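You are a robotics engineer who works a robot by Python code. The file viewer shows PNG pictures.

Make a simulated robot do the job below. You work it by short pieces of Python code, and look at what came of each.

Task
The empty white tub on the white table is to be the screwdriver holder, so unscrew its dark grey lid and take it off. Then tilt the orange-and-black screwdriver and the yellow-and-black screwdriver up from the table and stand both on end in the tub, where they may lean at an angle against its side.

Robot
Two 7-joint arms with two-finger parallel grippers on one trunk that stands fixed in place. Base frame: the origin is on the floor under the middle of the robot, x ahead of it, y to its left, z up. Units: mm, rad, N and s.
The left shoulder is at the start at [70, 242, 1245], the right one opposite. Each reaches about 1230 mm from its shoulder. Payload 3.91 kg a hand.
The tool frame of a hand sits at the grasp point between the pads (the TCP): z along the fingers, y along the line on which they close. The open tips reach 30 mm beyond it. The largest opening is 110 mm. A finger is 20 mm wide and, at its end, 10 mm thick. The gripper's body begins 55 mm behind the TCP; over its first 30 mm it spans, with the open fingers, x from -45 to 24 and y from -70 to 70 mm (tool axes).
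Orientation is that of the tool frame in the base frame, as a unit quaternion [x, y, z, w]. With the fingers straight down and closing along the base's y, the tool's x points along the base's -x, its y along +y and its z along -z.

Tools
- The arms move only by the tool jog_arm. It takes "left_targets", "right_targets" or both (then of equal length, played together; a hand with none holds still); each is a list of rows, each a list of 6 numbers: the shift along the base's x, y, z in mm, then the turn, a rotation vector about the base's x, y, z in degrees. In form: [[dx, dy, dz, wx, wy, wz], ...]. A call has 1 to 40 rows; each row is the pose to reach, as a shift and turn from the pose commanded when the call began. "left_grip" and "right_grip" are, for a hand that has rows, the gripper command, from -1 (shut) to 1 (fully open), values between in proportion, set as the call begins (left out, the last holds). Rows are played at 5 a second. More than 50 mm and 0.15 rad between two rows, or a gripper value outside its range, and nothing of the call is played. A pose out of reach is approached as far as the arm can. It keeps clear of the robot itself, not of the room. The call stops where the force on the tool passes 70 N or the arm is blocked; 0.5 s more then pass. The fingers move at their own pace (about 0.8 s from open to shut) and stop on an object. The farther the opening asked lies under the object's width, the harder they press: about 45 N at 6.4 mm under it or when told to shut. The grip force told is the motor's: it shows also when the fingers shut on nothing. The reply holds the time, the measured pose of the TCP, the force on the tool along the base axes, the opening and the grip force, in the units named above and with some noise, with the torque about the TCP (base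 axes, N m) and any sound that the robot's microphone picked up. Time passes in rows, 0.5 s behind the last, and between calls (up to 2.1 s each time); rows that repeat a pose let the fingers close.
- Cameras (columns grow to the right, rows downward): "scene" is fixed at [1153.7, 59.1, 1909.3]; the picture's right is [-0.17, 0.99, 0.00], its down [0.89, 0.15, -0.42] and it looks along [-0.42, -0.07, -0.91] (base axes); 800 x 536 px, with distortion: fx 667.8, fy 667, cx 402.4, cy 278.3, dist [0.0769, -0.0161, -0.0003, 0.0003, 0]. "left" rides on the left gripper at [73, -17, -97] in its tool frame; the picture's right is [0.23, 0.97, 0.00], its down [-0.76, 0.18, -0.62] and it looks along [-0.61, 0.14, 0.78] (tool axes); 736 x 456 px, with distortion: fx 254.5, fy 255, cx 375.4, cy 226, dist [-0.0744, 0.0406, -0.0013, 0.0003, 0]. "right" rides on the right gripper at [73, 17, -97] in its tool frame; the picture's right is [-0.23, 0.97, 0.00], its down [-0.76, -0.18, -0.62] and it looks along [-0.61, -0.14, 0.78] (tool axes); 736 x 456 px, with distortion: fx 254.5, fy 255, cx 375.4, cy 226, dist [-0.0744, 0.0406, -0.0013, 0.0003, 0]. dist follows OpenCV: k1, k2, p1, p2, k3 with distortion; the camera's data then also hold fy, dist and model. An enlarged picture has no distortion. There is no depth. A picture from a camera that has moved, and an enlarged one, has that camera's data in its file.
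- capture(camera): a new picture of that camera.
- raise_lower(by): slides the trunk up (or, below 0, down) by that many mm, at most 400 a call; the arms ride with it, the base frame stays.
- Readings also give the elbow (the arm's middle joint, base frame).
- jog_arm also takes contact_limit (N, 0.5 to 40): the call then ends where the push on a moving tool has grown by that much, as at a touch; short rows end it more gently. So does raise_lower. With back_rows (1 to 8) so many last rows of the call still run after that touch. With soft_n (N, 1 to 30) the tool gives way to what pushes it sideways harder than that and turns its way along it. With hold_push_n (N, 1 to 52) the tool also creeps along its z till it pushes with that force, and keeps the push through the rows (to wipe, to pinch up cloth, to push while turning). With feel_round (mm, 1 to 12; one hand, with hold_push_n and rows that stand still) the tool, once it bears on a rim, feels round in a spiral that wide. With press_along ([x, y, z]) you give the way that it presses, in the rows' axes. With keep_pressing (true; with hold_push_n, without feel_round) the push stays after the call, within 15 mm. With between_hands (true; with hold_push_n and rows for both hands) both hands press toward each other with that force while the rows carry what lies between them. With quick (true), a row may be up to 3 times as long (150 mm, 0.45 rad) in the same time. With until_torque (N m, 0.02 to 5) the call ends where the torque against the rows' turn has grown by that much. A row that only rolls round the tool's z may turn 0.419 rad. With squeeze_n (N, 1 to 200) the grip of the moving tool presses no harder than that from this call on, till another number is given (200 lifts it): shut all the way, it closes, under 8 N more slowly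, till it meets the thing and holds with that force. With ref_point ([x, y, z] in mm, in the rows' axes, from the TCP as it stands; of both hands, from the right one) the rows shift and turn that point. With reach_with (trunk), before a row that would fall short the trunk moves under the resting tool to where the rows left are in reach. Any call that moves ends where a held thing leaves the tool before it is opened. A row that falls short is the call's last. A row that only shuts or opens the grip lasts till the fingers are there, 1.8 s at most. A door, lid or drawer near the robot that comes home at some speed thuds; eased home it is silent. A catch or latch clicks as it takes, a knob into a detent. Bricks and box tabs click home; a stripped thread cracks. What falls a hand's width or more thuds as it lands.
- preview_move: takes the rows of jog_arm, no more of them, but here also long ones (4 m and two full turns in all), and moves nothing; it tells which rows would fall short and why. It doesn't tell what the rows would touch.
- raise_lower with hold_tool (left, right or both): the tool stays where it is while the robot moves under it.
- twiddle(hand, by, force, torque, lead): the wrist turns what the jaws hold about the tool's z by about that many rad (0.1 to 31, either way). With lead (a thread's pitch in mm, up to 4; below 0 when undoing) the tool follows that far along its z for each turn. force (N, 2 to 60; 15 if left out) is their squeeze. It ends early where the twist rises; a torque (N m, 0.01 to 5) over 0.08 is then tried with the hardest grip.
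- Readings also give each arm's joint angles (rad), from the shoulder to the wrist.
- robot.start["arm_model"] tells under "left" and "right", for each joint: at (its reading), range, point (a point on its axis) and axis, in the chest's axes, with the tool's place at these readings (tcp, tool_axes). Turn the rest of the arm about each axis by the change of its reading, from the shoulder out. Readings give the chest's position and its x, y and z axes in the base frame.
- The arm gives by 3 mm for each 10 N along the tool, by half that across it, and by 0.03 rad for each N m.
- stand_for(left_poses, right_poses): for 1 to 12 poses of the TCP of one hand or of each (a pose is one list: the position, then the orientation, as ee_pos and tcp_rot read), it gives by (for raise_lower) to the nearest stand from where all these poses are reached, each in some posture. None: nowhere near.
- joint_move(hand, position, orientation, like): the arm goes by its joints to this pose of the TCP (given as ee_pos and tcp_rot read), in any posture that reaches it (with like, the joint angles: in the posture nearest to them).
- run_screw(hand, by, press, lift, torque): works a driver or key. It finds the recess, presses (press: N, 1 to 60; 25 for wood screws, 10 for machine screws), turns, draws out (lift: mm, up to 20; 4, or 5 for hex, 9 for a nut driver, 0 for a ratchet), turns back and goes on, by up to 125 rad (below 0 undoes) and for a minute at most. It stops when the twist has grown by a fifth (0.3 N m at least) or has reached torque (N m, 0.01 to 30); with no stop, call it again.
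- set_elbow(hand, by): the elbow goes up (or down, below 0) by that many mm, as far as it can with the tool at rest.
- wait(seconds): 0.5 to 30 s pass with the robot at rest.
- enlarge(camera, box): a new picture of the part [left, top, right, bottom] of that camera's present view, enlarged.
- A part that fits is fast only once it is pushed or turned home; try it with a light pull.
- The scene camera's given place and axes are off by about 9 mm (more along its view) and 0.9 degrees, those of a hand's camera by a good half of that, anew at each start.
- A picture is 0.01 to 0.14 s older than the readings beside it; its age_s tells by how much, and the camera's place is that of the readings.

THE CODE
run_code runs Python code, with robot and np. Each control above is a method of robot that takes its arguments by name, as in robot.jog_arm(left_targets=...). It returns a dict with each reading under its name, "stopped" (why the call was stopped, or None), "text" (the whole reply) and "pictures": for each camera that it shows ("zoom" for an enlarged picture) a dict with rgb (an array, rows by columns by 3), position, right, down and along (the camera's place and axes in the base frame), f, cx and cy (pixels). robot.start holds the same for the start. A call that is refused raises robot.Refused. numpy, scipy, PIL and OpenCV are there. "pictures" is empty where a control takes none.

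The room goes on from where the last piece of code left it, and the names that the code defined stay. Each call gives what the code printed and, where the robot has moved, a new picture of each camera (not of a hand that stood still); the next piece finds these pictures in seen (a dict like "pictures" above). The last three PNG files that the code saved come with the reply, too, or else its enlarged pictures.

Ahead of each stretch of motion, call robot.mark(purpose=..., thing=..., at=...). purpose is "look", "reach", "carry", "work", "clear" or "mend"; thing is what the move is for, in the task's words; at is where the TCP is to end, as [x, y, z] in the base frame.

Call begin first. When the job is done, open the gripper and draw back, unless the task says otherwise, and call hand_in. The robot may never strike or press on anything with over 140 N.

Request:
begin()

```text
The code runs in /workdir/runs/start0.
clock: 0.0
left_ee_pos: [594.8, 236.7, 1334.0]
left_tcp_rot: [0.0, 1.0, 0.001, -0.001]
left_force: [-0.4, -0.5, -0.1]
left_torque: [0.02, -0.03, -0.01]
left_finger_gap: 110.0
left_finger_force: 0.0
left_joint angles: [1.7, 0.923, -1.115, 2.091, 1.937, -2.002, 1.267]
left_elbow: [418.4, 651.5, 1307.3]
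right_ee_pos: [583.5, -265.8, 1238.4]
right_tcp_rot: [0.0, 1.0, 0.001, -0.001]
right_force: [0.2, 0.3, 0.4]
right_torque: [-0.03, 0.0, 0.01]
right_finger_gap: 109.9
right_finger_force: 0.1
right_joint angles: [1.403, 0.988, -0.946, 2.208, 1.787, -2.011, 1.236]
right_elbow: [392.8, -677.0, 1213.5]
trunk travel left (down, up): [-690.0, 250.0]
chest position: [10.9, -0.8, 1244.4]
chest axes: [[1.0, 0.0, -0.0085], [0.0, 1.0, 0.0002], [0.0085, -0.0002, 1.0]]
at 0 s; pictures: scene, right, left
```

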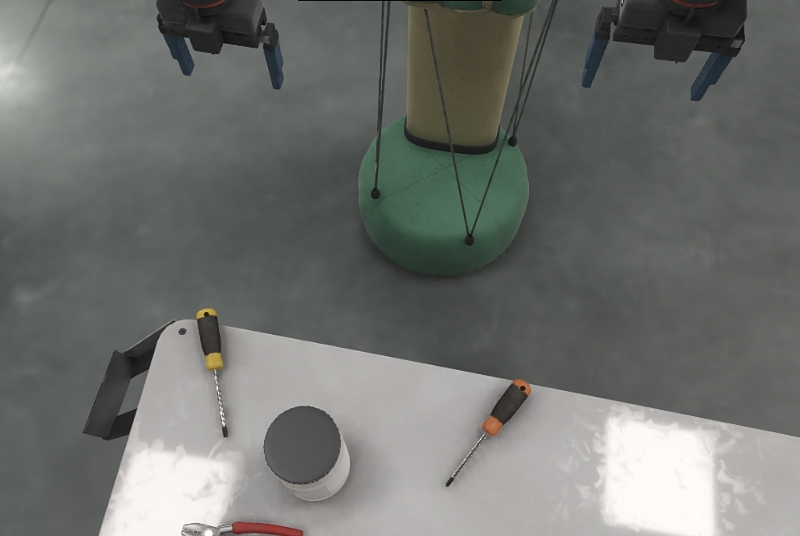

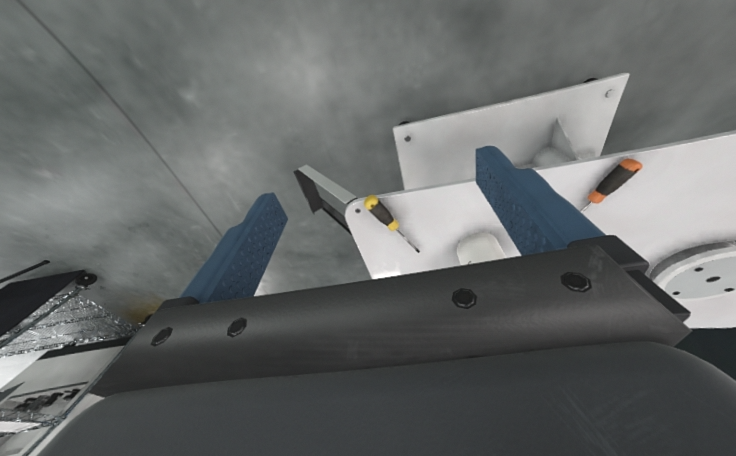

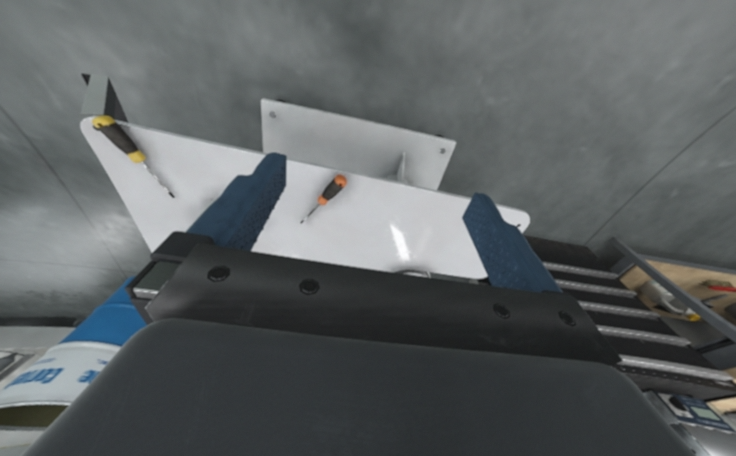

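```python
import json
print(robot.start.keys())
print(robot.start['arm_model'])
for c,p in robot.start['pictures'].items():
    print(c,{k:v for k,v in p.items() if k!='rgb'})
r=robot.enlarge(camera='scene',box=[240,380,400,520])
z1=r['pictures']['zoom'];print({k:v for k,v in z1.items() if k!='rgb'}, z1['rgb'].shape)
r=robot.enlarge(camera='scene',box=[140,290,300,450])
z2=r['pictures']['zoom']
r=robot.enlarge(camera='scene',box=[410,360,570,500])
z3=r['pictures']['zoom']
```

```text
dict_keys(['stopped', 'text', 'clock', 'left_ee_pos', 'left_tcp_rot', 'left_force', 'left_torque', 'left_finger_gap', 'left_finger_force', 'left_joint angles', 'left_elbow', 'right_ee_pos', 'right_tcp_rot', 'right_force', 'right_torque', 'right_finger_gap', 'right_finger_force', 'right_joint angles', 'right_elbow', 'trunk travel left (down, up)', 'chest position', 'chest axes', 'pictures', 'arm_model'])
{'left': {'at': [1.69995, 0.9238, -1.11474, 2.09125, 1.93662, -2.00189, 1.26659], 'range': [[-1.15192, 2.96706], [-0.40143, 2.56563], [-2.56563, 2.56563], [0.03491, 2.51327], [-2.86234, 2.86234], [-2.00713, 2.00713], [-3.00197, 3.00197]], 'point': [[59.4, 156.2, 1.2], [59.4, 242.8, 1.2], [156.3, 372.2, 14.6], [406.5, 654.2, 65.6], [480.2, 531.5, 145.7], [570.6, 237.5, 289.2], [571.4, 237.4, 234.2]], 'axis': [[0.0, -1.0, 0.0002], [-0.1371, 0.0002, 0.9906], [-0.5971, -0.7979, -0.0825], [0.4711, -0.2656, -0.8411], [-0.2663, 0.8662, -0.4227], [-0.9538, -0.3002, -0.0142], [-0.0152, 0.0008, 0.9999]], 'slides': [False, False, False, False, False, False, False], 'tcp': [573.5, 237.3, 99.2], 'tool_axes': [[-0.9999, -0.0007, -0.0152], [-0.0006, 1.0, -0.0008], [0.0152, -0.0008, -0.9999]]}, 'right': {'at': [1.40324, 0.98855, -0.94667, 2.20697, 1.78739, -2.0101, 1.23639], 'range': [[-1.15192, 2.96706], [-0.40143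, 2.56563], [-2.56563, 2.56563], [0.03491, 2.51327], [-2.86234, 2.86234], [-2.00713, 2.00713], [-3.00197, 3.00197]], 'point': [[59.4, -155.6, 1.3], [59.4, -242.2, 1.3], [147.5, -377.7, -12.8], [381.3, -677.4, -28.3], [460.7, -555.8, 48.1], [559.2, -265.5, 193.8], [560.1, -265.6, 138.8]], 'axis': [[0.0, -1.0, 0.0002], [-0.1584, -0.0002, -0.9874], [0.5429, -0.8353, -0.0869], [-0.3535, -0.3212, 0.8786], [0.2902, 0.8553, 0.4294], [0.9445, -0.3282, 0.0154], [0.016, -0.0008, -0.9999]], 'slides': [False, False, False, False, False, False, False], 'tcp': [562.2, -265.7, 3.9], 'tool_axes': [[-0.9999, -0.0001, -0.016], [-0.0001, 1.0, -0.0008], [0.016, -0.0008, -0.9999]]}}
scene {'position': array([1153.7,   59.1, 1909.3]), 'right': array([-0.1703,  0.9854,  0.    ]), 'down': array([ 0.8923,  0.1543, -0.4242]), 'along': array([-0.418 , -0.0723, -0.9056]), 'f': 667.8, 'cx': 402.4, 'cy': 278.3, 'fy': 667.0, 'dist': array([ 0.0769, -0.0161, -0.0003,  0.0003,  0.    ]), 'model': 'radial', 'age_s': 0.037}
right {'position': array([ 511.1, -248.6, 1334.6]), 'right': array([ 0.2273,  0.9739, -0.0012]), 'down': array([ 0.7624, -0.1772,  0.6224]), 'along': array([ 0.6058, -0.1424, -0.7828]), 'f': 254.5, 'cx': 375.4, 'cy': 226.0, 'fy': 255.0, 'dist': array([-0.0744,  0.0406, -0.0013,  0.0003,  0.    ]), 'model': 'radial', 'age_s': 0.024}
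left {'position': array([ 522.9,  220.8, 1429.8]), 'right': array([-2.289e-01,  9.735e-01,  3.000e-04]), 'down': array([0.762 , 0.1789, 0.6224]), 'along': array([ 0.6058,  0.1427, -0.7827]), 'f': 254.5, 'cx': 375.4, 'cy': 226.0, 'fy': 255.0, 'dist': array([-0.0744,  0.0406, -0.0013,  0.0003,  0.    ]), 'model': 'radial', 'age_s': 0.021}
{'position': array([1153.7,   59.1, 1909.3]), 'right': array([-0.1703,  0.9854,  0.    ]), 'down': array([ 0.8923,  0.1543, -0.4242]), 'along': array([-0.418 , -0.0723, -0.9056]), 'f': 2592.9, 'cx': 717.9, 'cy': -393.3, 'age_s': 0.037} (538, 800, 3)
at 0 s; pictures: 002_zoom.png, 003_zoom.png, 004_zoom.png
```

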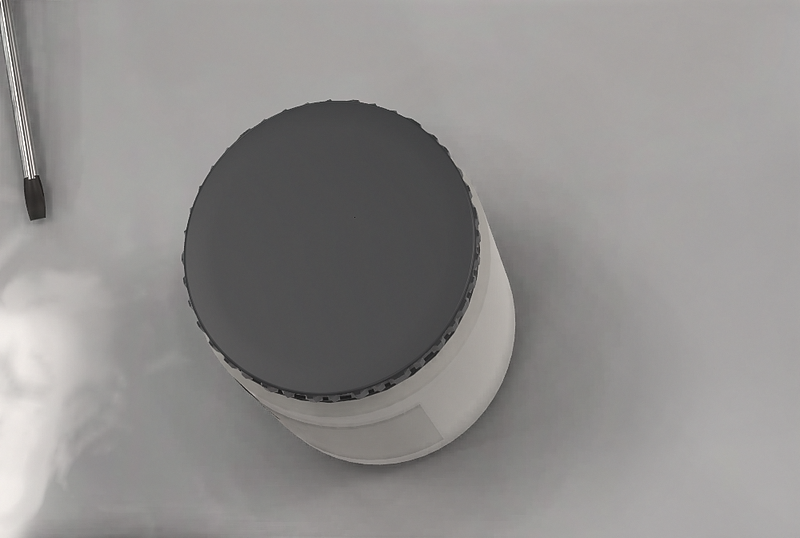

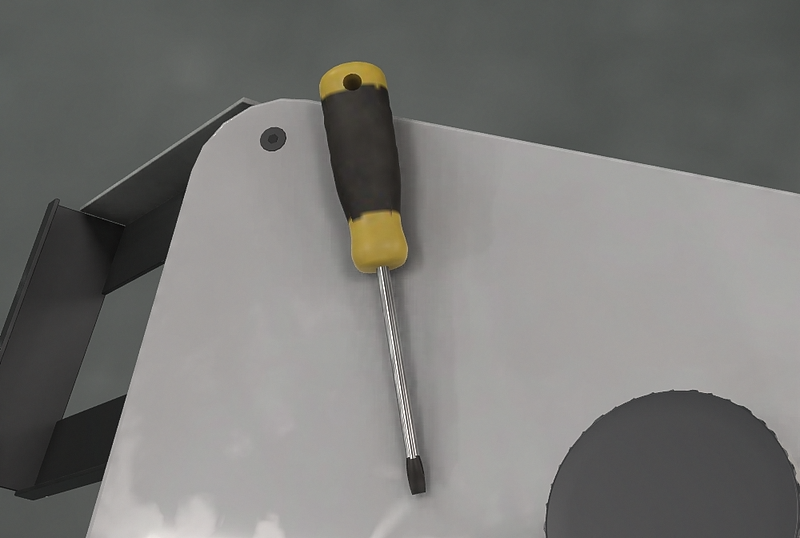

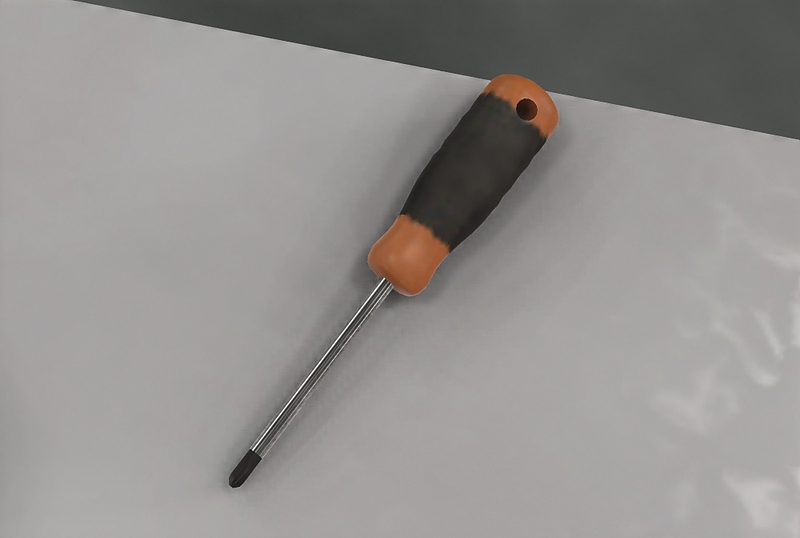

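```python
import cv2
from PIL import Image
from scipy.spatial.transform import Rotation as Rot
np.set_printoptions(precision=2,suppress=True)
def ray(p,u,v):
    f=p['f'];fy=p.get('fy',f)
    if 'dist' in p and p['dist'] is not None:
        K=np.array([[f,0,p['cx']],[0,fy,p['cy']],[0,0,1.]])
        x,y=cv2.undistortPointsIter(np.array([[[u,v]]],float),K,np.array(p['dist'],float),None,None,(3,100,1e-9))[0,0]
    else:
        x=(u-p['cx'])/f;y=(v-p['cy'])/fy
    d=x*np.array(p['right'])+y*np.array(p['down'])+np.array(p['along'])
    return np.array(p['position'],float),d/np.linalg.norm(d)
def proj(p,X):
    X=np.atleast_2d(np.array(X,float))-p['position']
    c=np.stack([X@p['right'],X@p['down'],X@p['along']],1)
    f=p['f'];fy=p.get('fy',f)
    K=np.array([[f,0,p['cx']],[0,fy,p['cy']],[0,0,1.]])
    d=np.array(p['dist'],float) if 'dist' in p else np.zeros(5)
    return cv2.projectPoints(c,np.zeros(3),np.zeros(3),K,d)[0][:,0]
def tri(*obs):
    A=np.zeros((3,3));b=np.zeros(3);rs=[]
    for p,u,v in obs:
        o,d=ray(p,u,v);M=np.eye(3)-np.outer(d,d);A+=M;b+=M@o;rs.append((o,d))
    X=np.linalg.solve(A,b)
    return X,[round(float(np.linalg.norm(np.cross(X-o,d))),1) for o,d in rs]
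def atz(p,u,v,z):
    o,d=ray(p,u,v);return o+d*(z-o[2])/d[2]
S0=robot.start['pictures']
r1=robot.enlarge(camera='right',box=[340,180,440,260])['pictures']['zoom']
r2=robot.enlarge(camera='right',box=[560,140,670,220])['pictures']['zoom']
r3=robot.enlarge(camera='right',box=[430,210,530,280])['pictures']['zoom']
```

```text
at 0 s; pictures: 005_zoom.png, 006_zoom.png, 007_zoom.png
```

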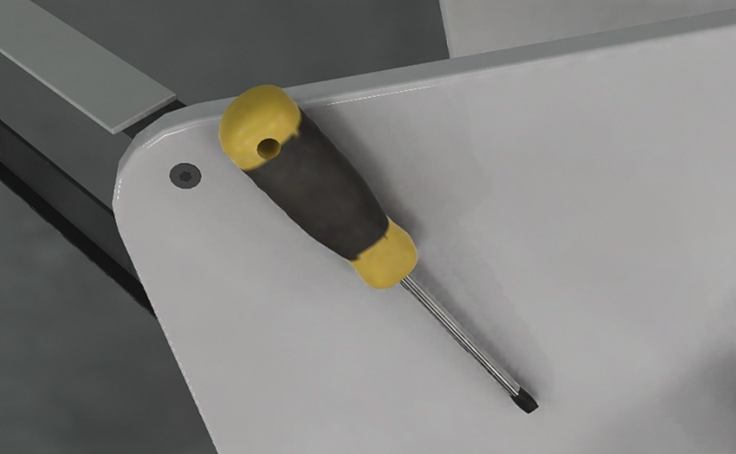

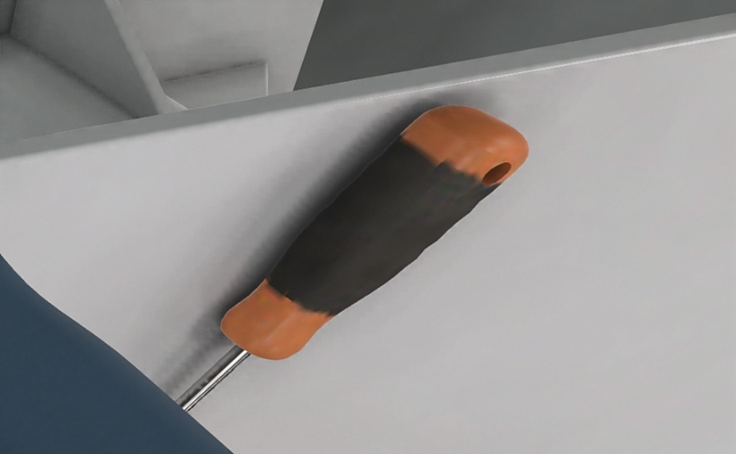

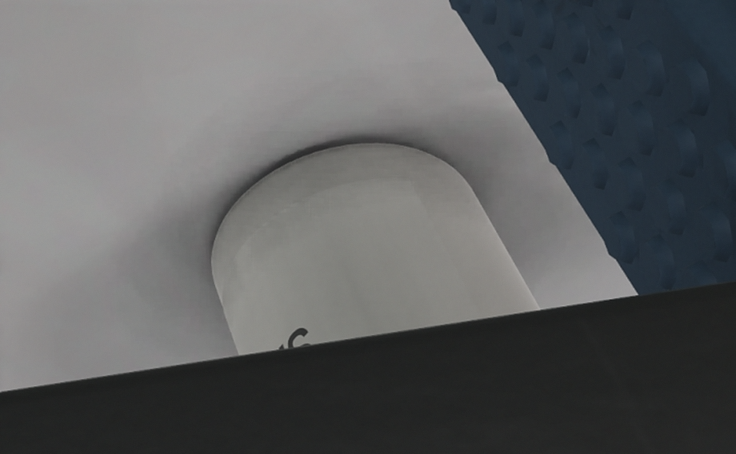

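```python
l1=robot.enlarge(camera='left',box=[70,100,200,210])['pictures']['zoom']
l2=robot.enlarge(camera='left',box=[280,160,380,235])['pictures']['zoom']
s4=robot.enlarge(camera='scene',box=[120,400,360,536])['pictures']['zoom']
```

```text
at 0 s; pictures: 008_zoom.png, 009_zoom.png, 010_zoom.png
```

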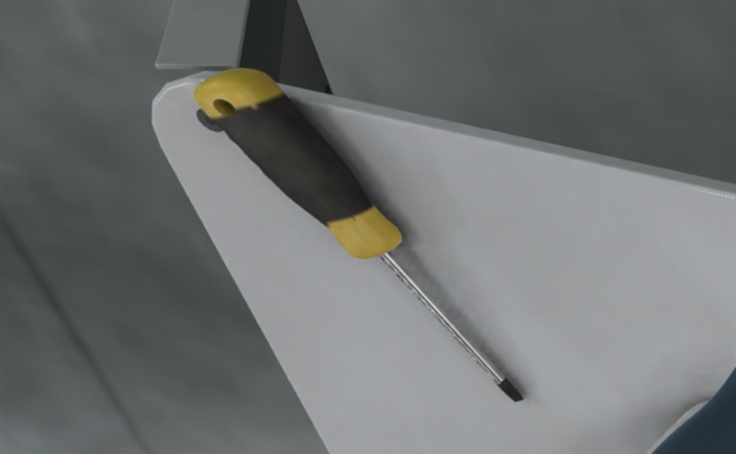

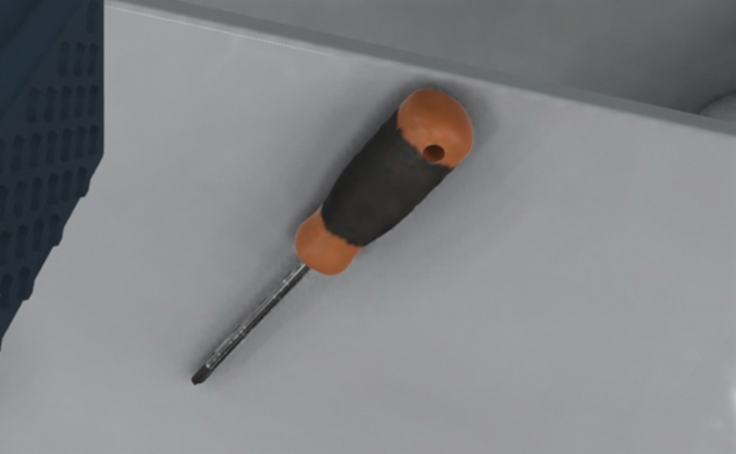

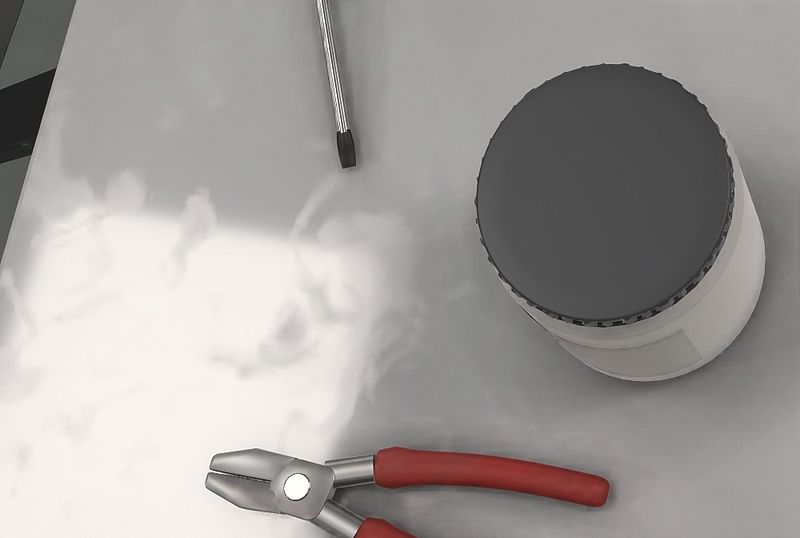

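```python
F={
'bolt':[(z2,273,139),(r1,185.5,176)],
'ytip':[(z2,419,493),(r1,533,409.5),(l1,519.5,400)],
'yhole':[(z2,352.5,82),(r1,268.5,148.5),(l1,224,107)],
'ytipbase':[(z2,413.5,458),(r1,517,394),(l1,502,381)],
'otip':[(z3,233,487),(l2,194,383)],
'ohole':[(z3,527,109.5),(r2,497,173.5),(l2,433.5,153)],
}
for k,o in F.items():
    print(k,tri(*o))
    if len(o)==3: print('   hands',tri(*o[1:]), 's+r',tri(o[0],o[1]),'s+l',tri(o[0],o[2]))
```

```text
bolt (array([ 827.58, -365.86,  859.94]), [1.9, 1.9])
ytip (array([ 989.93, -240.78,  859.18]), [9.0, 3.0, 11.4])
   hands (array([1008.39, -243.59,  840.86]), [0.1, 0.1]) s+r (array([ 984.49, -245.03,  865.02]), [1.3, 1.3]) s+l (array([ 989.12, -237.66,  862.44]), [10.0, 10.0])
yhole (array([ 807.56, -321.86,  884.65]), [9.0, 3.0, 11.4])
   hands (array([ 820.82, -327.85,  865.61]), [2.6, 2.6]) s+r (array([ 802.05, -324.71,  890.6 ]), [1.6, 1.6]) s+l (array([ 808.35, -317.82,  889.59]), [9.9, 9.9])
ytipbase (array([ 975.35, -246.71,  861.7 ]), [9.4, 3.0, 11.6])
   hands (array([ 993.7 , -249.63,  843.03]), [0.3, 0.3]) s+r (array([ 969.91, -250.94,  868.38]), [1.4, 1.4]) s+l (array([ 974.53, -243.85,  864.23]), [10.4, 10.4])
otip (array([1001.18,  107.61,  859.76]), [7.8, 7.8])
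ohole (array([838.28, 201.61, 886.84]), [6.4, 1.0, 6.7])
   hands (array([843.55, 208.02, 880.06]), [0.6, 0.6]) s+r (array([837.11, 195.99, 890.71]), [1.5, 1.5]) s+l (array([837.79, 201.86, 886.33]), [6.5, 6.5])
at 0 s; pictures: none, as the robot has not moved
```

```python
sR=robot.enlarge(camera='scene',box=[150,0,300,100])['pictures']['zoom']
sL=robot.enlarge(camera='scene',box=[570,0,750,120])['pictures']['zoom']
for z in (960,980,1000,1020):
    P=np.array([atz(z1,u,v,z) for u,v in [(184,262),(340,100),(476,230),(320,394),(230,140),(450,155),(225,355),(430,345)]])
    A=np.c_[2*P[:,:2],np.ones(len(P))];s=np.linalg.lstsq(A,(P[:,:2]**2).sum(1),rcond=None)[0]
    print(z,s[:2],2*np.sqrt(s[2]+s[0]**2+s[1]**2))
def circ(P):
    A=np.c_[2*P[:,:2],np.ones(len(P))];s=np.linalg.lstsq(A,(P[:,:2]**2).sum(1),rcond=None)[0]
    r=np.sqrt(s[2]+s[0]**2+s[1]**2)
    return s[:2],2*r,np.std(np.linalg.norm(P[:,:2]-s[:2],axis=1))
for z in (855,865):
    print(z,circ(np.array([atz(z1,u,v,z) for u,v in [(515,320),(500,385),(460,435),(420,456),(370,464),(320,453),(290,432)]])))
    print(z,circ(np.array([atz(r3,u,v,z) for u,v in [(212,255),(230,208),(280,168),(330,148),(380,143),(430,155),(460,175)]])))
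```

```text
960 [ 990.25 -112.23] 105.93090408722644
980 [ 993.69 -108.62] 103.69913532946154
1000 [ 997.13 -105.01] 101.46736657171179
1020 [1000.58 -101.41] 99.2355978139218
855 (array([1000.57, -102.87]), np.float64(105.78731600950458), np.float64(0.16672145697221016))
855 (array([1011.66,  -94.76]), np.float64(102.99220839300587), np.float64(0.25847554153103447))
865 (array([1002.02, -101.33]), np.float64(104.78392687919222), np.float64(0.16514010956656303))
865 (array([1001.22,  -97.96]), np.float64(100.84474783437336), np.float64(0.2530861432505405))
at 0 s; pictures: 011_zoom.png, 012_zoom.png
```

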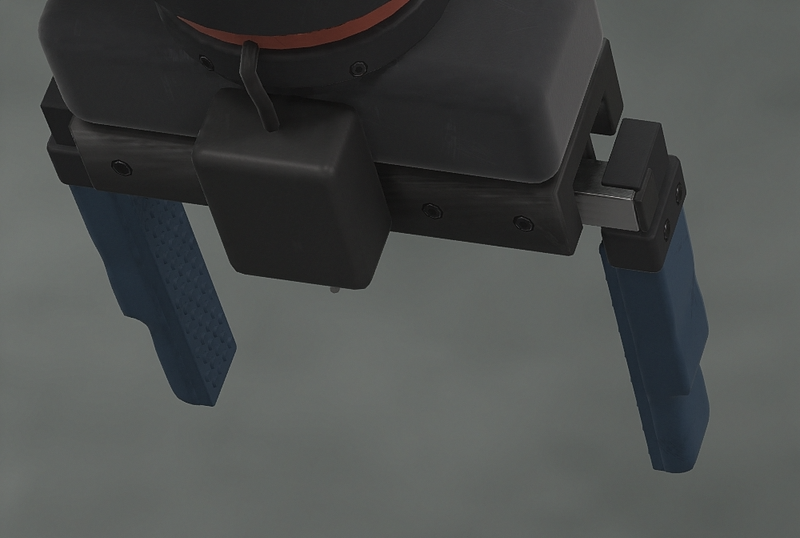

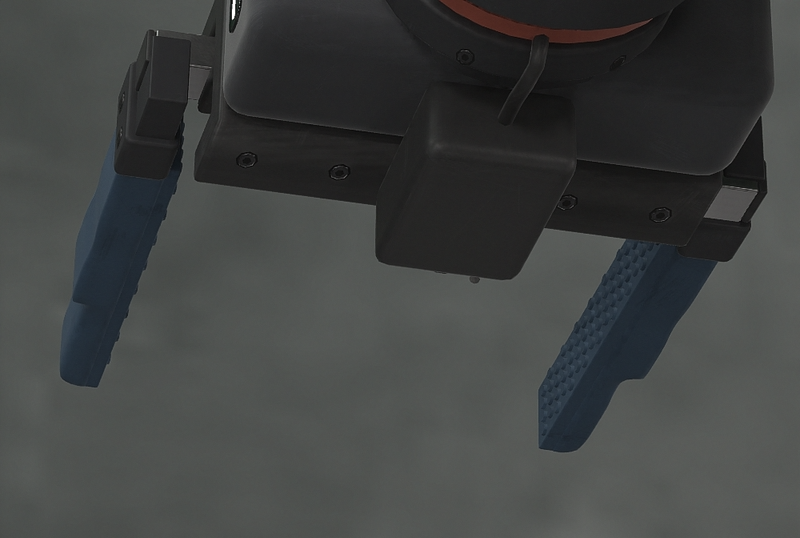

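```python
st=robot.start
def T(h,r=None):
    r=r or st
    return np.array(r[h+'_ee_pos'],float),Rot.from_quat(r[h+'_tcp_rot'])
for h,p in (('right',sR),('left',sL)):
    t,R=T(h)
    for sy in(-1,1):
        for sx in(-1,1):
            X=t+R.apply([10*sx,55*sy,30]);print(h,sx,sy,X,proj(p,X),proj(S0[h],X))
fr=robot.enlarge(camera='right',box=[230,120,540,250])['pictures']['zoom']
fl=robot.enlarge(camera='left',box=[220,130,530,260])['pictures']['zoom']
for h,p in (('right',fr),('left',fl)):
    t,R=T(h)
    for sy in(-1,1):
        for sx in(-1,1):
            X=t+R.apply([10*sx,55*sy,30]);print(h,sx,sy,X,proj(p,X))
```

```text
right -1 -1 [ 593.44 -320.74 1208.27] [[221.58 434.05]] [[293.79 221.08]]
right 1 -1 [ 573.44 -320.74 1208.31] [[245.56 372.3 ]] [[279.55 194.54]]
right -1 1 [ 593.44 -210.74 1208.49] [[652.84 493.15]] [[473.36 186.46]]
right 1 1 [ 573.44 -210.74 1208.53] [[673.03 430.29]] [[473.41 153.72]]
left -1 -1 [ 604.74  181.76 1303.87] [[101.54 397.22]] [[275.3 185.3]]
left 1 -1 [ 584.74  181.76 1303.91] [[105.75 336.88]] [[275.13 152.35]]
left -1 1 [ 604.74  291.76 1304.09] [[540.39 455.16]] [[455.83 220.86]]
left 1 1 [ 584.74  291.76 1304.13] [[539.9  393.55]] [[470.15 194.13]]
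right -1 -1 [ 593.44 -320.74 1208.27] [[155.04 312.77]]
right 1 -1 [ 573.44 -320.74 1208.31] [[121.17 250.97]]
right -1 1 [ 593.44 -210.74 1208.49] [[573.39 232.14]]
right 1 1 [ 573.44 -210.74 1208.53] [[574.2 155.4]]
left -1 -1 [ 604.74  181.76 1303.87] [[135.06 205.49]]
left 1 -1 [ 584.74  181.76 1303.91] [[133.89 128.1 ]]
left -1 1 [ 604.74  291.76 1304.09] [[556.11 288.46]]
left 1 1 [ 584.74  291.76 1304.13] [[590.11 226.21]]
at 0 s; pictures: 013_zoom.png, 014_zoom.png
```

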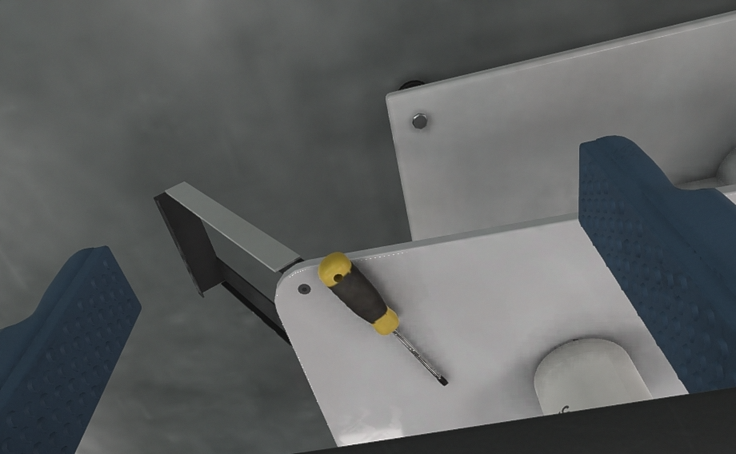

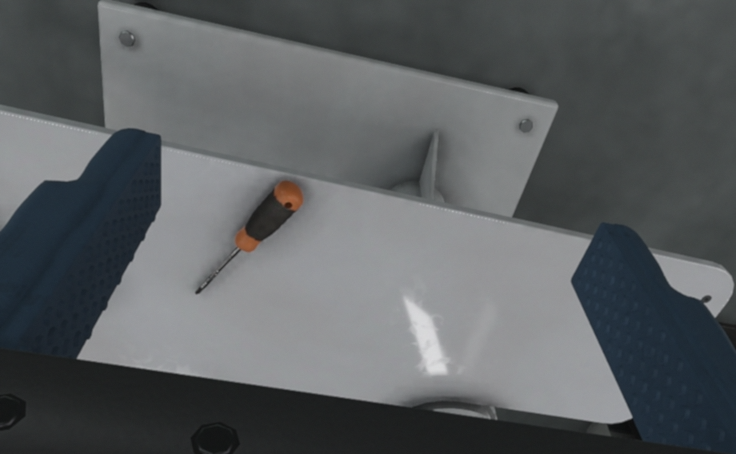

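```python
r4=robot.enlarge(camera='right',box=[380,60,640,160])['pictures']['zoom']
l4=robot.enlarge(camera='left',box=[250,85,470,185])['pictures']['zoom']
r5=robot.enlarge(camera='right',box=[600,200,736,340])['pictures']['zoom']
```

```text
at 0 s; pictures: 015_zoom.png, 016_zoom.png, 017_zoom.png
```

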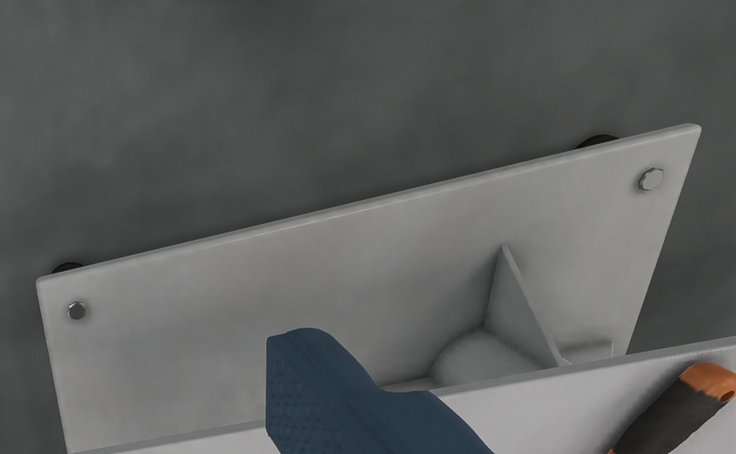

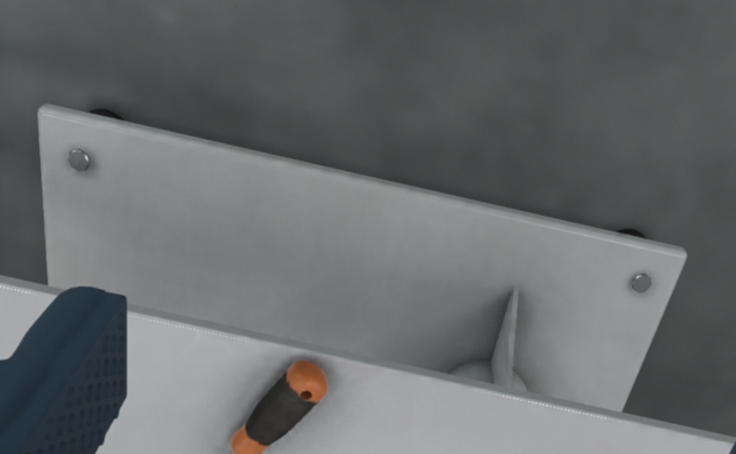

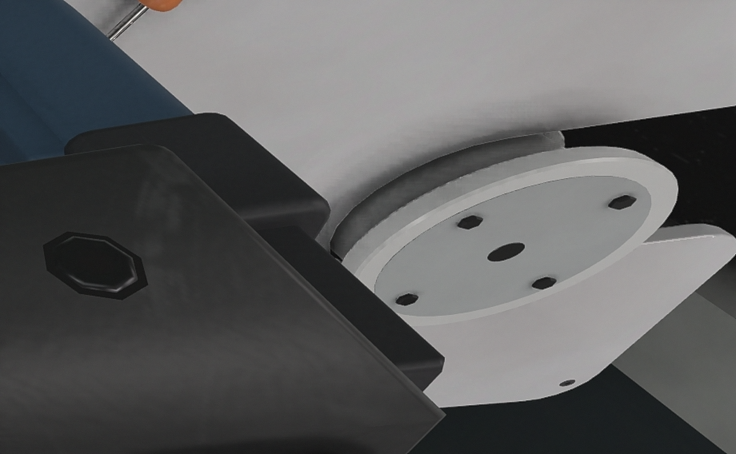

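```python
from scipy.optimize import least_squares
for p in (z1,z2,z3,s4,sR,sL,S0['scene']): p['cam']='scene'
for p in (r1,r2,r3,r4,r5,fr,S0['right']): p['cam']='right'
for p in (l1,l2,l4,fl,S0['left']): p['cam']='left'
CAL={c:np.zeros(6) for c in('scene','right','left')}
def cor(p,cal=None):
    c=(cal or CAL)[p['cam']]
    M=np.stack([p['right'],p['down'],p['along']],1)
    U,_,Vt=np.linalg.svd(M);M=U@Vt
    M2=M@Rot.from_rotvec(np.radians(c[3:])).as_matrix()
    q=dict(p);q['position']=np.array(p['position'])+M@c[:3];q['right'],q['down'],q['along']=M2.T
    return q
F['b1']=[(r4,76.5,311),(l4,78.5,160)]
F['b2']=[(r4,652,179.5),(l4,641.5,283)]
F['gus']=[(r4,505,245),(l4,516,288)]
FT=[('right',sR,-1,-1,214,406),('right',sR,1,-1,237,345),('right',sR,-1,1,654,469),
    ('left',sL,-1,-1,98,386),('left',sL,-1,1,540,448),('left',sL,1,1,539,390),
    ('right',fr,-1,-1,141,306),('right',fr,1,-1,106,246),('right',fr,-1,1,578,220),('right',fr,1,1,579,144),
    ('left',fl,-1,-1,160,206),('left',fl,1,-1,160,135),('left',fl,-1,1,571,281),('left',fl,1,1,602,223)]
keys=list(F)
def res(x):
    cal={c:x[6*i:6*i+6] for i,c in enumerate(('scene','right','left'))}
    g=x[18:21];P=x[21:].reshape(-1,3);out=[]
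    out+=list(cal['scene']/[5,5,8,.5,.5,.5])+list(cal['right']/[3,3,4,.3,.3,.3])+list(cal['left']/[3,3,4,.3,.3,.3])
    out+=list((g-[10,55,30])/[.7,1,1])
    for k,X in zip(keys,P):
        for p,u,v in F[k]:
            out+=list((proj(cor(p,cal),X)[0]-[u,v])/2.0)
    for h,p,sx,sy,u,v in FT:
        t,R=T(h);X=t+R.apply(g*[sx,sy,1]);out+=list((proj(cor(p,cal),X)[0]-[u,v])/2.5)
    return np.array(out)
x0=np.r_[np.zeros(18),10,55,30,np.concatenate([tri(*F[k])[0] for k in keys])]
s=least_squares(res,x0);print(s.cost,len(s.fun));x=s.x
sd=np.sqrt(np.diag(np.linalg.inv(s.jac.T@s.jac)))
for i,c in enumerate(('scene','right','left')): CAL[c]=x[6*i:6*i+6];print(c,CAL[c],sd[6*i:6*i+6])
print(x[18:21])
for k,X,e in zip(keys,x[21:].reshape(-1,3),sd[21:].reshape(-1,3)):print(k,X,e)
print(s.fun)
zt=x[23]
for z in (980,1000,1020):
    print(z,circ(np.array([atz(cor(z1),u,v,z) for u,v in [(184,262),(340,100),(476,230),(320,394),(230,140),(450,155),(225,355),(430,345)]])))
for z in (zt,zt+5,zt+10):
    print(z,circ(np.array([atz(cor(z1),u,v,z) for u,v in [(515,320),(500,385),(460,435),(420,456),(370,464),(320,453),(290,432)]])))
    print(z,circ(np.array([atz(cor(r3),u,v,z) for u,v in [(212,255),(230,208),(280,168),(330,148),(380,143),(430,155),(460,175)]])))
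print('mount',atz(cor(r5),505,252,zt+30),atz(cor(r5),440,160,zt))
print('pliers',[atz(cor(s4),u,v,zt+8) for u,v in[(208,470),(296,486),(400,450),(608,490)]])
print('edge',[atz(cor(S0['scene']),u,v,zt) for u,v in[(230,326),(799,437),(155,350),(99,535),(799,535)]])
```

```text
8.789907417723661 93
scene [-2.3   0.07 -0.52 -0.28  0.28 -0.34] [3.13 3.54 1.57 0.24 0.18 0.09]
right [ 1.22  1.47  4.58  0.06  0.09 -0.08] [0.56 0.82 1.1  0.21 0.16 0.14]
left [-3.74  0.81 -5.66 -0.06 -0.41  0.56] [0.46 0.81 1.21 0.19 0.1  0.12]
[ 9.57 55.74 30.22]
bolt [ 833.   -363.61  853.8 ] [1.39 1.57 2.98]
ytip [ 989.88 -242.04  859.77] [1.51 1.36 3.03]
yhole [ 807.42 -322.42  884.98] [1.23 1.32 2.55]
ytipbase [ 975.37 -247.91  862.47] [1.48 1.35 2.98]
otip [1003.93  105.12  860.78] [1.69 0.84 3.31]
ohole [840.61 200.33 886.4 ] [1.42 0.79 2.85]
b1 [ 951.76 -195.85  157.2 ] [ 5.7   3.87 15.28]
b2 [946.21 670.96 165.07] [ 5.93  8.55 16.07]
gus [998.25 479.84 161.66] [ 6.27  6.24 15.62]
[-0.46  0.01 -0.07 -0.57  0.57 -0.68  0.41  0.49  1.14  0.19  0.3  -0.26
 -1.25  0.27 -1.42 -0.21 -1.35  1.85 -0.62  0.74  0.22  0.25  0.04 -0.19
  0.1  -0.32 -0.04  0.25 -0.    0.12 -0.18  0.04  0.12  0.07  0.34  0.05
 -0.53  0.05  0.22  0.18 -0.41 -0.48  0.29 -0.33 -0.13  0.39  0.15  0.24
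 -0.09 -0.1   0.06 -0.07 -0.01  0.01  0.04  0.01 -0.03 -0.03 -0.21 -0.07
  0.21 -0.02 -0.14 -0.04  0.13  0.21 -0.28  0.31  0.47 -0.53 -0.16 -0.34
  0.12  0.01  0.09  0.37 -0.29 -0.12 -0.03  0.14 -0.62 -0.1   0.5   0.05
  0.15 -0.06 -0.39 -0.06 -0.32 -0.21  0.46  0.02  0.5 ]
980 (array([ 998.6 , -103.86]), np.float64(103.44725251085355), np.float64(0.4578488117704208))
1000 (array([1001.95, -100.4 ]), np.float64(101.22196956276971), np.float64(0.44799989718938843))
1020 (array([1005.3 ,  -96.94]), np.float64(98.99668661466988), np.float64(0.43815098260832236))
853.8033999388135 (array([1005.64,  -97.42]), np.float64(105.83050578958046), np.float64(0.16445250314695106))
853.8033999388135 (array([1013.29,  -93.76]), np.float64(102.63086082532192), np.float64(0.2592804492043959))
858.8033999388135 (array([1006.34,  -96.69]), np.float64(105.32938652879605), np.float64(0.16367380218358638))
858.8033999388135 (array([1008.09,  -95.38]), np.float64(101.55759806027845), np.float64(0.256569022547783))
863.8033999388135 (array([1007.05,  -95.96]), np.float64(104.82826726807006), np.float64(0.16289510122017634))
863.8033999388135 (array([1002.88,  -97.  ]), np.float64(100.48433529527765), np.float64(0.25385759589113416))
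mount [1246.11  516.67  883.8 ] [1148.16  448.55  853.8 ]
pliers [array([1127.38, -264.76,  861.8 ]), array([1127.02, -225.21,  861.8 ]), array([1104.89, -184.84,  861.8 ]), array([1105.04,  -91.56,  861.8 ])]
edge [array([ 810.1, -289.5,  853.8]), array([829.65, 626.22, 853.8 ]), array([ 871.6 , -397.16,  853.8 ]), array([1152.99, -381.29,  853.8 ]), array([973.92, 614.14, 853.8 ])]
at 0 s; pictures: none, as the robot has not moved
```

```python
from scipy.spatial.transform import Slerp
def Rtool(az,dip,cam_up=True):
    "fingers toward azimuth az (deg), dip deg below horizontal"
    a,d=np.radians([az,dip]);z=np.array([np.cos(a)*np.cos(d),np.sin(a)*np.cos(d),-np.sin(d)])
    x=np.array([np.cos(a)*np.sin(d),np.sin(a)*np.sin(d),np.cos(d)])*(1 if cam_up else -1)
    return Rot.from_matrix(np.stack([x,np.cross(z,x),z],1))
def Rdown(yaw): return Rtool(yaw,90,False)
def rows_of(p0,R0,poses):
    return [list(map(float,np.r_[p-p0,np.degrees((R*R0.inv()).as_rotvec())])) for p,R in poses]
def seg(p0,R0,p1,R1,n):
    sl=Slerp([0,1],Rot.concatenate([R0,R1]))
    return [(p0+(np.array(p1)-p0)*t,sl(t)) for t in np.linspace(0,1,n+1)[1:]]
AM=st['arm_model']
def fk(h,q,full=False):
    m=AM[h];R=np.eye(3);t=np.zeros(3);pts=[]
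    for i in range(7):
        pt=np.array(m['point'][i]);pts.append(R@pt+t)
        Ri=Rot.from_rotvec(np.array(m['axis'][i])*(q[i]-m['at'][i])).as_matrix()
        t=R@(pt-Ri@pt)+t;R=R@Ri
    C=np.array(st['chest axes']).T;c=np.array(st['chest position'])
    p=C@(R@np.array(m['tcp'])+t)+c;M=C@R@np.array(m['tool_axes']).T
    return (p,Rot.from_matrix(M),[C@x+c for x in pts])
print(fk('right',st['right_joint angles'])[0],fk('right',st['right_joint angles'])[2][3])
def track(h,q,poses):
    q=np.array(q,float);out=[];rg=np.array(AM[h]['range'])
    for p,R in poses:
        def f(x):
            a,B,_=fk(h,x);return np.r_[(a-p)/100,(B*R.inv()).as_rotvec()*3,(x-q)*.05]
        s=least_squares(f,np.clip(q,rg[:,0]+1e-4,rg[:,1]-1e-4),bounds=(rg[:,0],rg[:,1]));q=s.x;out.append((q,np.linalg.norm(s.fun[:6]),fk(h,q)[2][3]))
    return out
C=np.array([1007,-96.])
pR,RR=T('right');pL,RL=T('left')
for az in (15,35,55):
  for up in (True,False):
    R1=Rtool(az,5,up);p1=np.r_[C,925]-R1.apply([0,0,15])
    P=seg(pR,RR,p1-R1.apply([0,0,110]),R1,24)+seg(p1-R1.apply([0,0,110]),R1,p1,R1,3)
    print(az,up,np.degrees((R1*RR.inv()).magnitude()),robot.preview_move(right_targets=rows_of(pR,RR,P))['text'])
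    o=track('right',st['right_joint angles'],P);print('   ',o[-1],max(e[1] for e in o))
```

```text
[ 572.77 -266.27 1243.53] [ 392.18 -678.02 1212.63]
15 True 168.86804648384847 every row is in reach
    (array([ 0.46, -0.01, -0.16,  1.52,  0.24, -0.5 ,  2.98]), np.float64(0.00012961824331998338), array([ 344.34, -230.61,  777.54])) 0.0005936296891929007
15 False 86.1622265308101 every row is in reach
    (array([ 0.85,  0.54, -1.07,  1.52, -0.37, -0.57,  1.35]), np.float64(0.00012951603155818446), array([ 444.81, -491.49,  941.99])) 0.0003248122543447256
35 True 154.28220101947997 every row is in reach
    (array([ 0.65,  0.41, -0.62,  1.45,  0.96, -0.32,  2.86]), np.float64(0.0003028724983236262), array([ 400.02, -438.24,  861.64])) 0.001223046193703177
35 False 90.71000603297277 every row is in reach
    (array([ 0.85,  0.58, -1.01,  1.45,  0.32, -0.15,  0.66]), np.float64(0.00017424847458819532), array([ 437.49, -511.05,  949.79])) 0.00017424847458819532
55 True 140.08199642900524 every row is in reach
    (array([ 0.8 ,  0.5 , -0.8 ,  1.3 ,  2.07, -0.49,  1.92]), np.float64(0.000101744689875413), array([ 438.59, -479.21,  925.03])) 0.000101744689875413
55 False 98.35996625816962 every row is in reach
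    (array([ 0.74,  0.44, -0.67,  1.3 ,  1.9 , -0.57, -1.15]), np.float64(0.00010501610667864527), array([ 429.19, -453.85,  897.79])) 0.001137704525394226
at 0 s; pictures: scene
```

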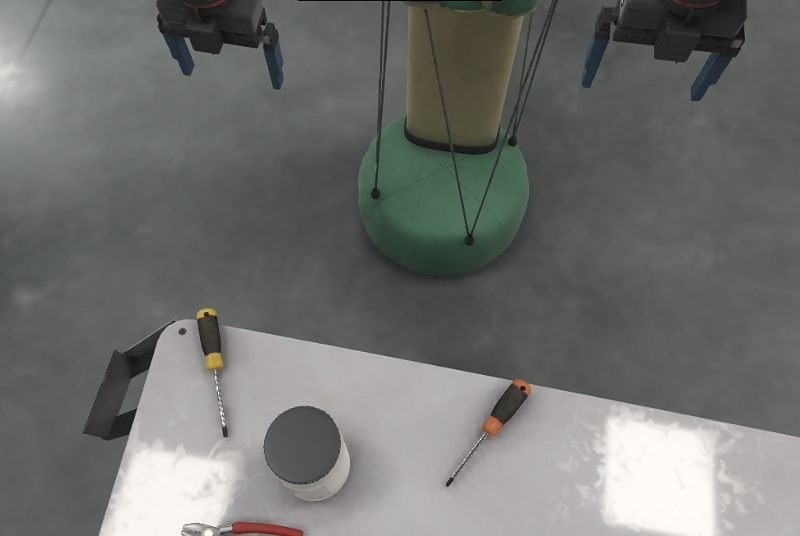

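```python
CMD={'right':(pR.copy(),RR),'left':(pL.copy(),RL)}
LAST=st
def ease(n,a=0.2):
    t=(np.arange(n)+.5)/n;v=np.minimum(1,np.minimum(t,1-t)/a+.15);return np.cumsum(v)/v.sum()
def bez(P,t):
    P=[np.array(p,float) for p in P]
    while len(P)>1:P=[a+(b-a)*t for a,b in zip(P[:-1],P[1:])]
    return P[0]
def path(h,pts,R1,n,r0=0,r1=1,rv=None):
    p0,R0=CMD[h]
    rv=(R1*R0.inv()).as_rotvec() if rv is None else np.radians(rv)
    return [(bez([p0]+list(pts),t),Rot.from_rotvec(rv*np.clip((t-r0)/(r1-r0),0,1))*R0) for t in ease(n)]
def chk(h,P):
    Q=[CMD[h]]+P
    return max(np.linalg.norm(b[0]-a[0]) for a,b in zip(Q,Q[1:])),max((b[1]*a[1].inv()).magnitude() for a,b in zip(Q,Q[1:]))
def go(left=None,right=None,**kw):
    global LAST
    for h,P in(('left',left),('right',right)):
        if P is not None: kw[h+'_targets']=rows_of(*CMD[h],P)
    r=robot.jog_arm(**kw);LAST=r
    for h,P in(('left',left),('right',right)):
        if P is not None:
            CMD[h]=T(h,r) if r['stopped'] else P[-1]
            p,R=T(h,r);print(h,'err',p-P[-1][0],np.degrees((R*P[-1][1].inv()).as_rotvec()))
    print(r['stopped']);print(r['text'])
    return r
Rh=Rtool(20,5,True);ph=np.r_[C,925]-Rh.apply([0,0,15]);pre=ph-Rh.apply([0,0,120])
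n=27
PR=path('right',[pre-Rh.apply([0,0,120])+[0,0,40],pre],Rh,n,0,.92)
PL=path('left',[[830,50,1270]],Rdown(-95),n)
print(chk('right',PR),chk('left',PL))
pv=robot.preview_move(right_targets=rows_of(*CMD['right'],PR),left_targets=rows_of(*CMD['left'],PL));print(pv)
if pv['text']=='every row is in reach' and chk('right',PR)[1]<.15:
    robot.mark(purpose='reach',thing='white tub (right hand) and its dark grey lid (left hand)',at=list(map(float,ph)))
    r=go(left=PL,right=PR)
```

```text
(np.float64(25.469455386520305), 0.13549607594416035) (np.float64(13.274632924185733), 0.07168574026492097)
{'stopped': None, 'text': 'every row is in reach', 'every row is in reach': '', 'pictures': {}}
left err [-0.1  0.8  0.3] [-0.39  0.26  0.06]
right err [-1.82 -0.8   0.83] [-0.13  0.16  0.06]
None
clock: 6.6
left_ee_pos: [829.9, 50.8, 1270.3]
left_tcp_rot: [0.737, 0.676, -0.004, 0.001]
left_force: [-0.6, 0.3, 0.2]
left_torque: [0.01, 0.02, -0.01]
left_finger_gap: 110.0
left_finger_force: 0.0
left_joint angles: [1.773, 0.482, -1.442, 1.527, 1.745, -1.792, -0.579]
left_elbow: [552.1, 460.8, 1350.3]
right_ee_pos: [878.8, -142.8, 937.6]
right_tcp_rot: [0.727, 0.129, 0.664, -0.117]
right_force: [-0.3, -0.5, 0.2]
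right_torque: [0.01, 0.0, 0.0]
right_finger_gap: 109.9
right_finger_force: 0.0
right_joint angles: [0.274, 0.072, -0.126, 1.854, 0.431, -0.648, 2.871]
right_elbow: [251.2, -278.2, 733.1]
left joints allow a turn about the tool's z of: [2.269, -3.665]
right joints allow a turn about the tool's z of: [0.349, -6.283]
trunk travel left (down, up): [-690.0, 250.0]
chest position: [11.4, 0.8, 1244.5]
chest axes: [[1.0, 0.0, -0.0096], [0.0, 1.0, -0.0005], [0.0096, 0.0005, 1.0]]
at 7 s; pictures: scene, right, left
```

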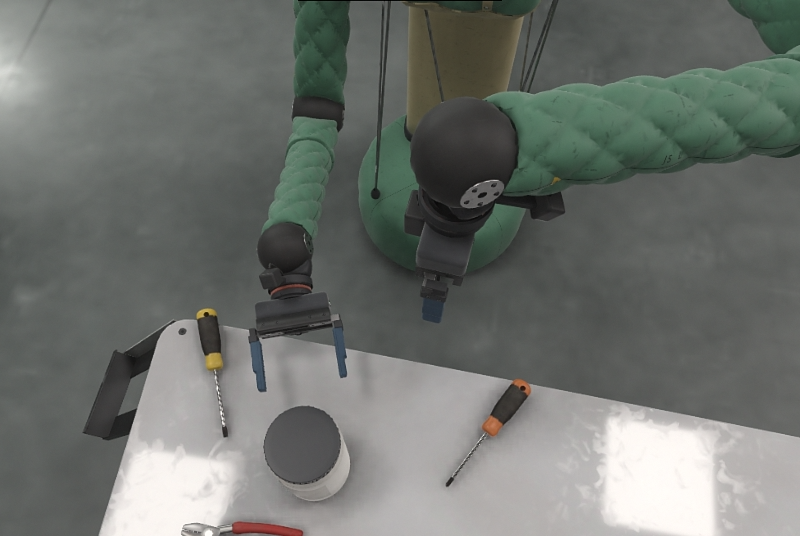

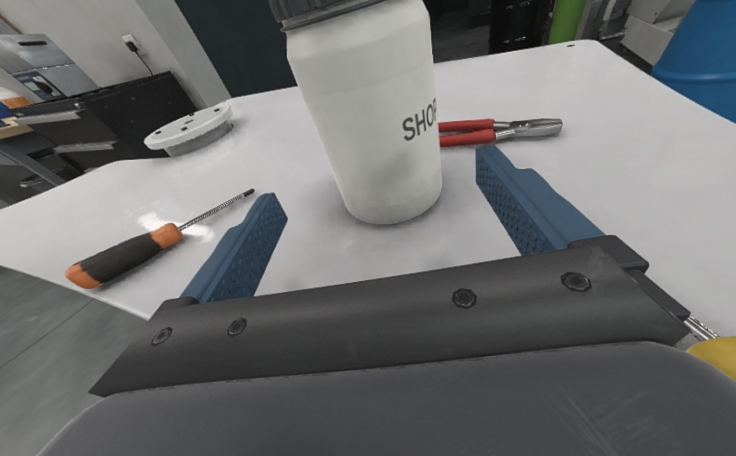

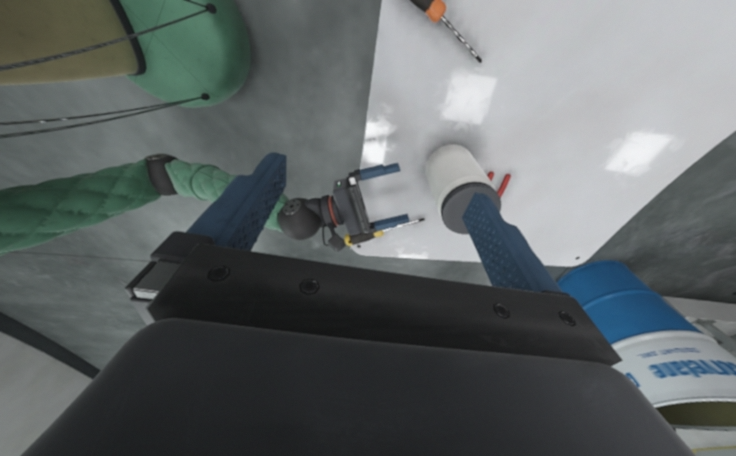

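```python
st1=LAST;S1=dict(seen)
for c in S1:S1[c]['cam']=c
def enl(c,box):
    r=robot.enlarge(camera=c,box=box);p=r['pictures']['zoom'];p['cam']=c;return p
a1=enl('right',[220,0,520,235]);a2=enl('left',[340,130,530,245]);a3=enl('scene',[210,300,390,420])
for p in (a1,a2): print({k:v for k,v in p.items() if k!='rgb'})
print({k:v for k,v in S1['right'].items() if k!='rgb'})
print(robot.capture(camera='right')['text'])
```

```text
{'position': array([ 800. , -189. , 1019.7]), 'right': array([ 0.32, -0.92, -0.23]), 'down': array([-0.71, -0.07, -0.7 ]), 'along': array([ 0.63,  0.38, -0.67]), 'f': 478.1, 'cx': 378.5, 'cy': 436.9, 'age_s': 0.039, 'cam': 'right'}
{'position': array([ 820. ,  126.3, 1367.6]), 'right': array([ 0.99,  0.14, -0.01]), 'down': array([ 0.12, -0.77,  0.63]), 'along': array([ 0.08, -0.62, -0.78]), 'f': 962.2, 'cx': 135.3, 'cy': 375.9, 'age_s': 0.036, 'cam': 'left'}
{'position': array([ 800. , -189. , 1019.7]), 'right': array([ 0.32, -0.92, -0.23]), 'down': array([-0.71, -0.07, -0.7 ]), 'along': array([ 0.63,  0.38, -0.67]), 'f': 254.5, 'cx': 375.4, 'cy': 226.0, 'fy': 255.0, 'dist': array([-0.07,  0.04, -0.  ,  0.  ,  0.  ]), 'model': 'radial', 'age_s': 0.039, 'cam': 'right'}
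taken
at 7 s; pictures: 028_zoom.png, 029_zoom.png, 030_zoom.png
```

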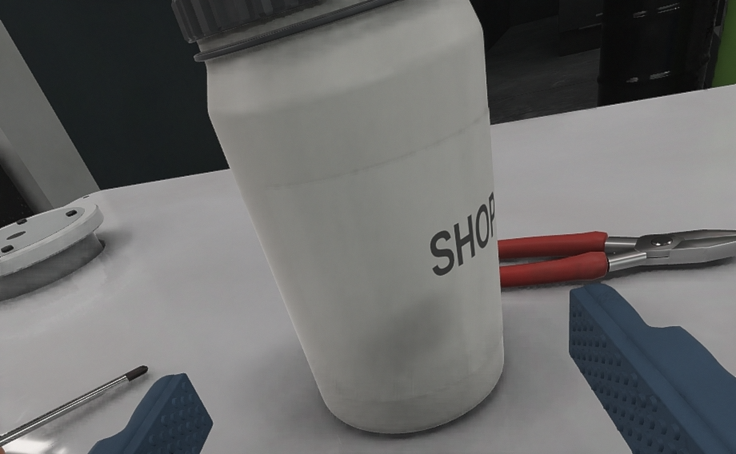

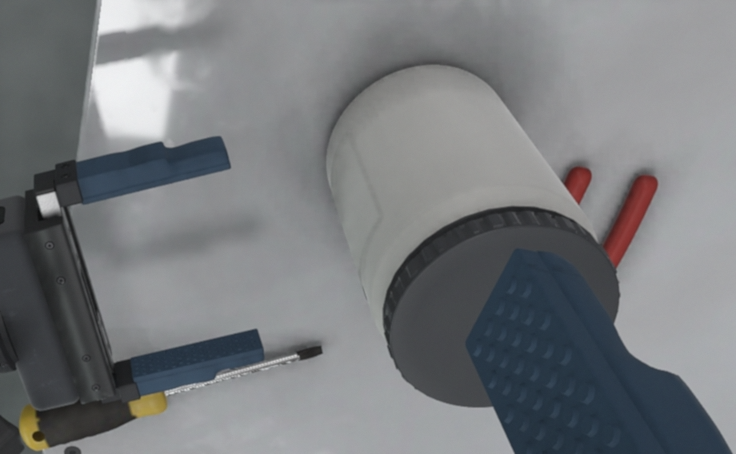

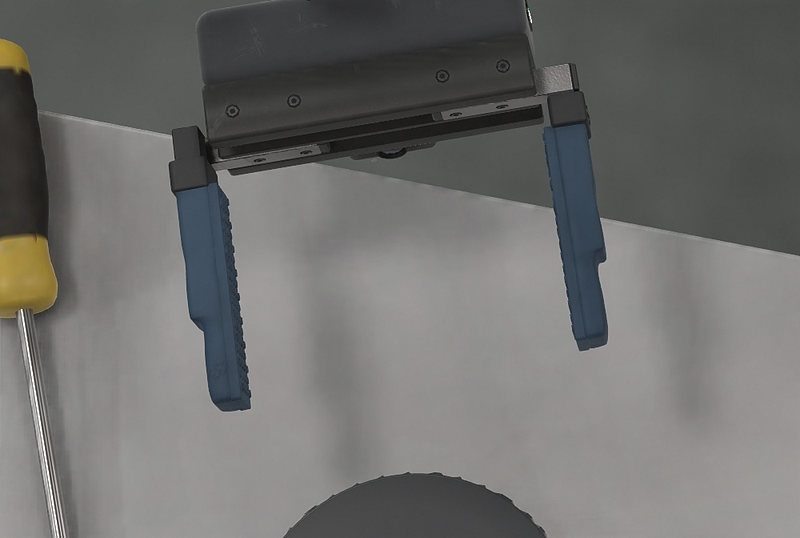

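```python
a4=enl('right',[50,170,270,305]);a5=enl('right',[430,30,620,160]);a6=enl('left',[390,0,510,75])
```

```text
at 7 s; pictures: 032_zoom.png, 033_zoom.png, 034_zoom.png
```

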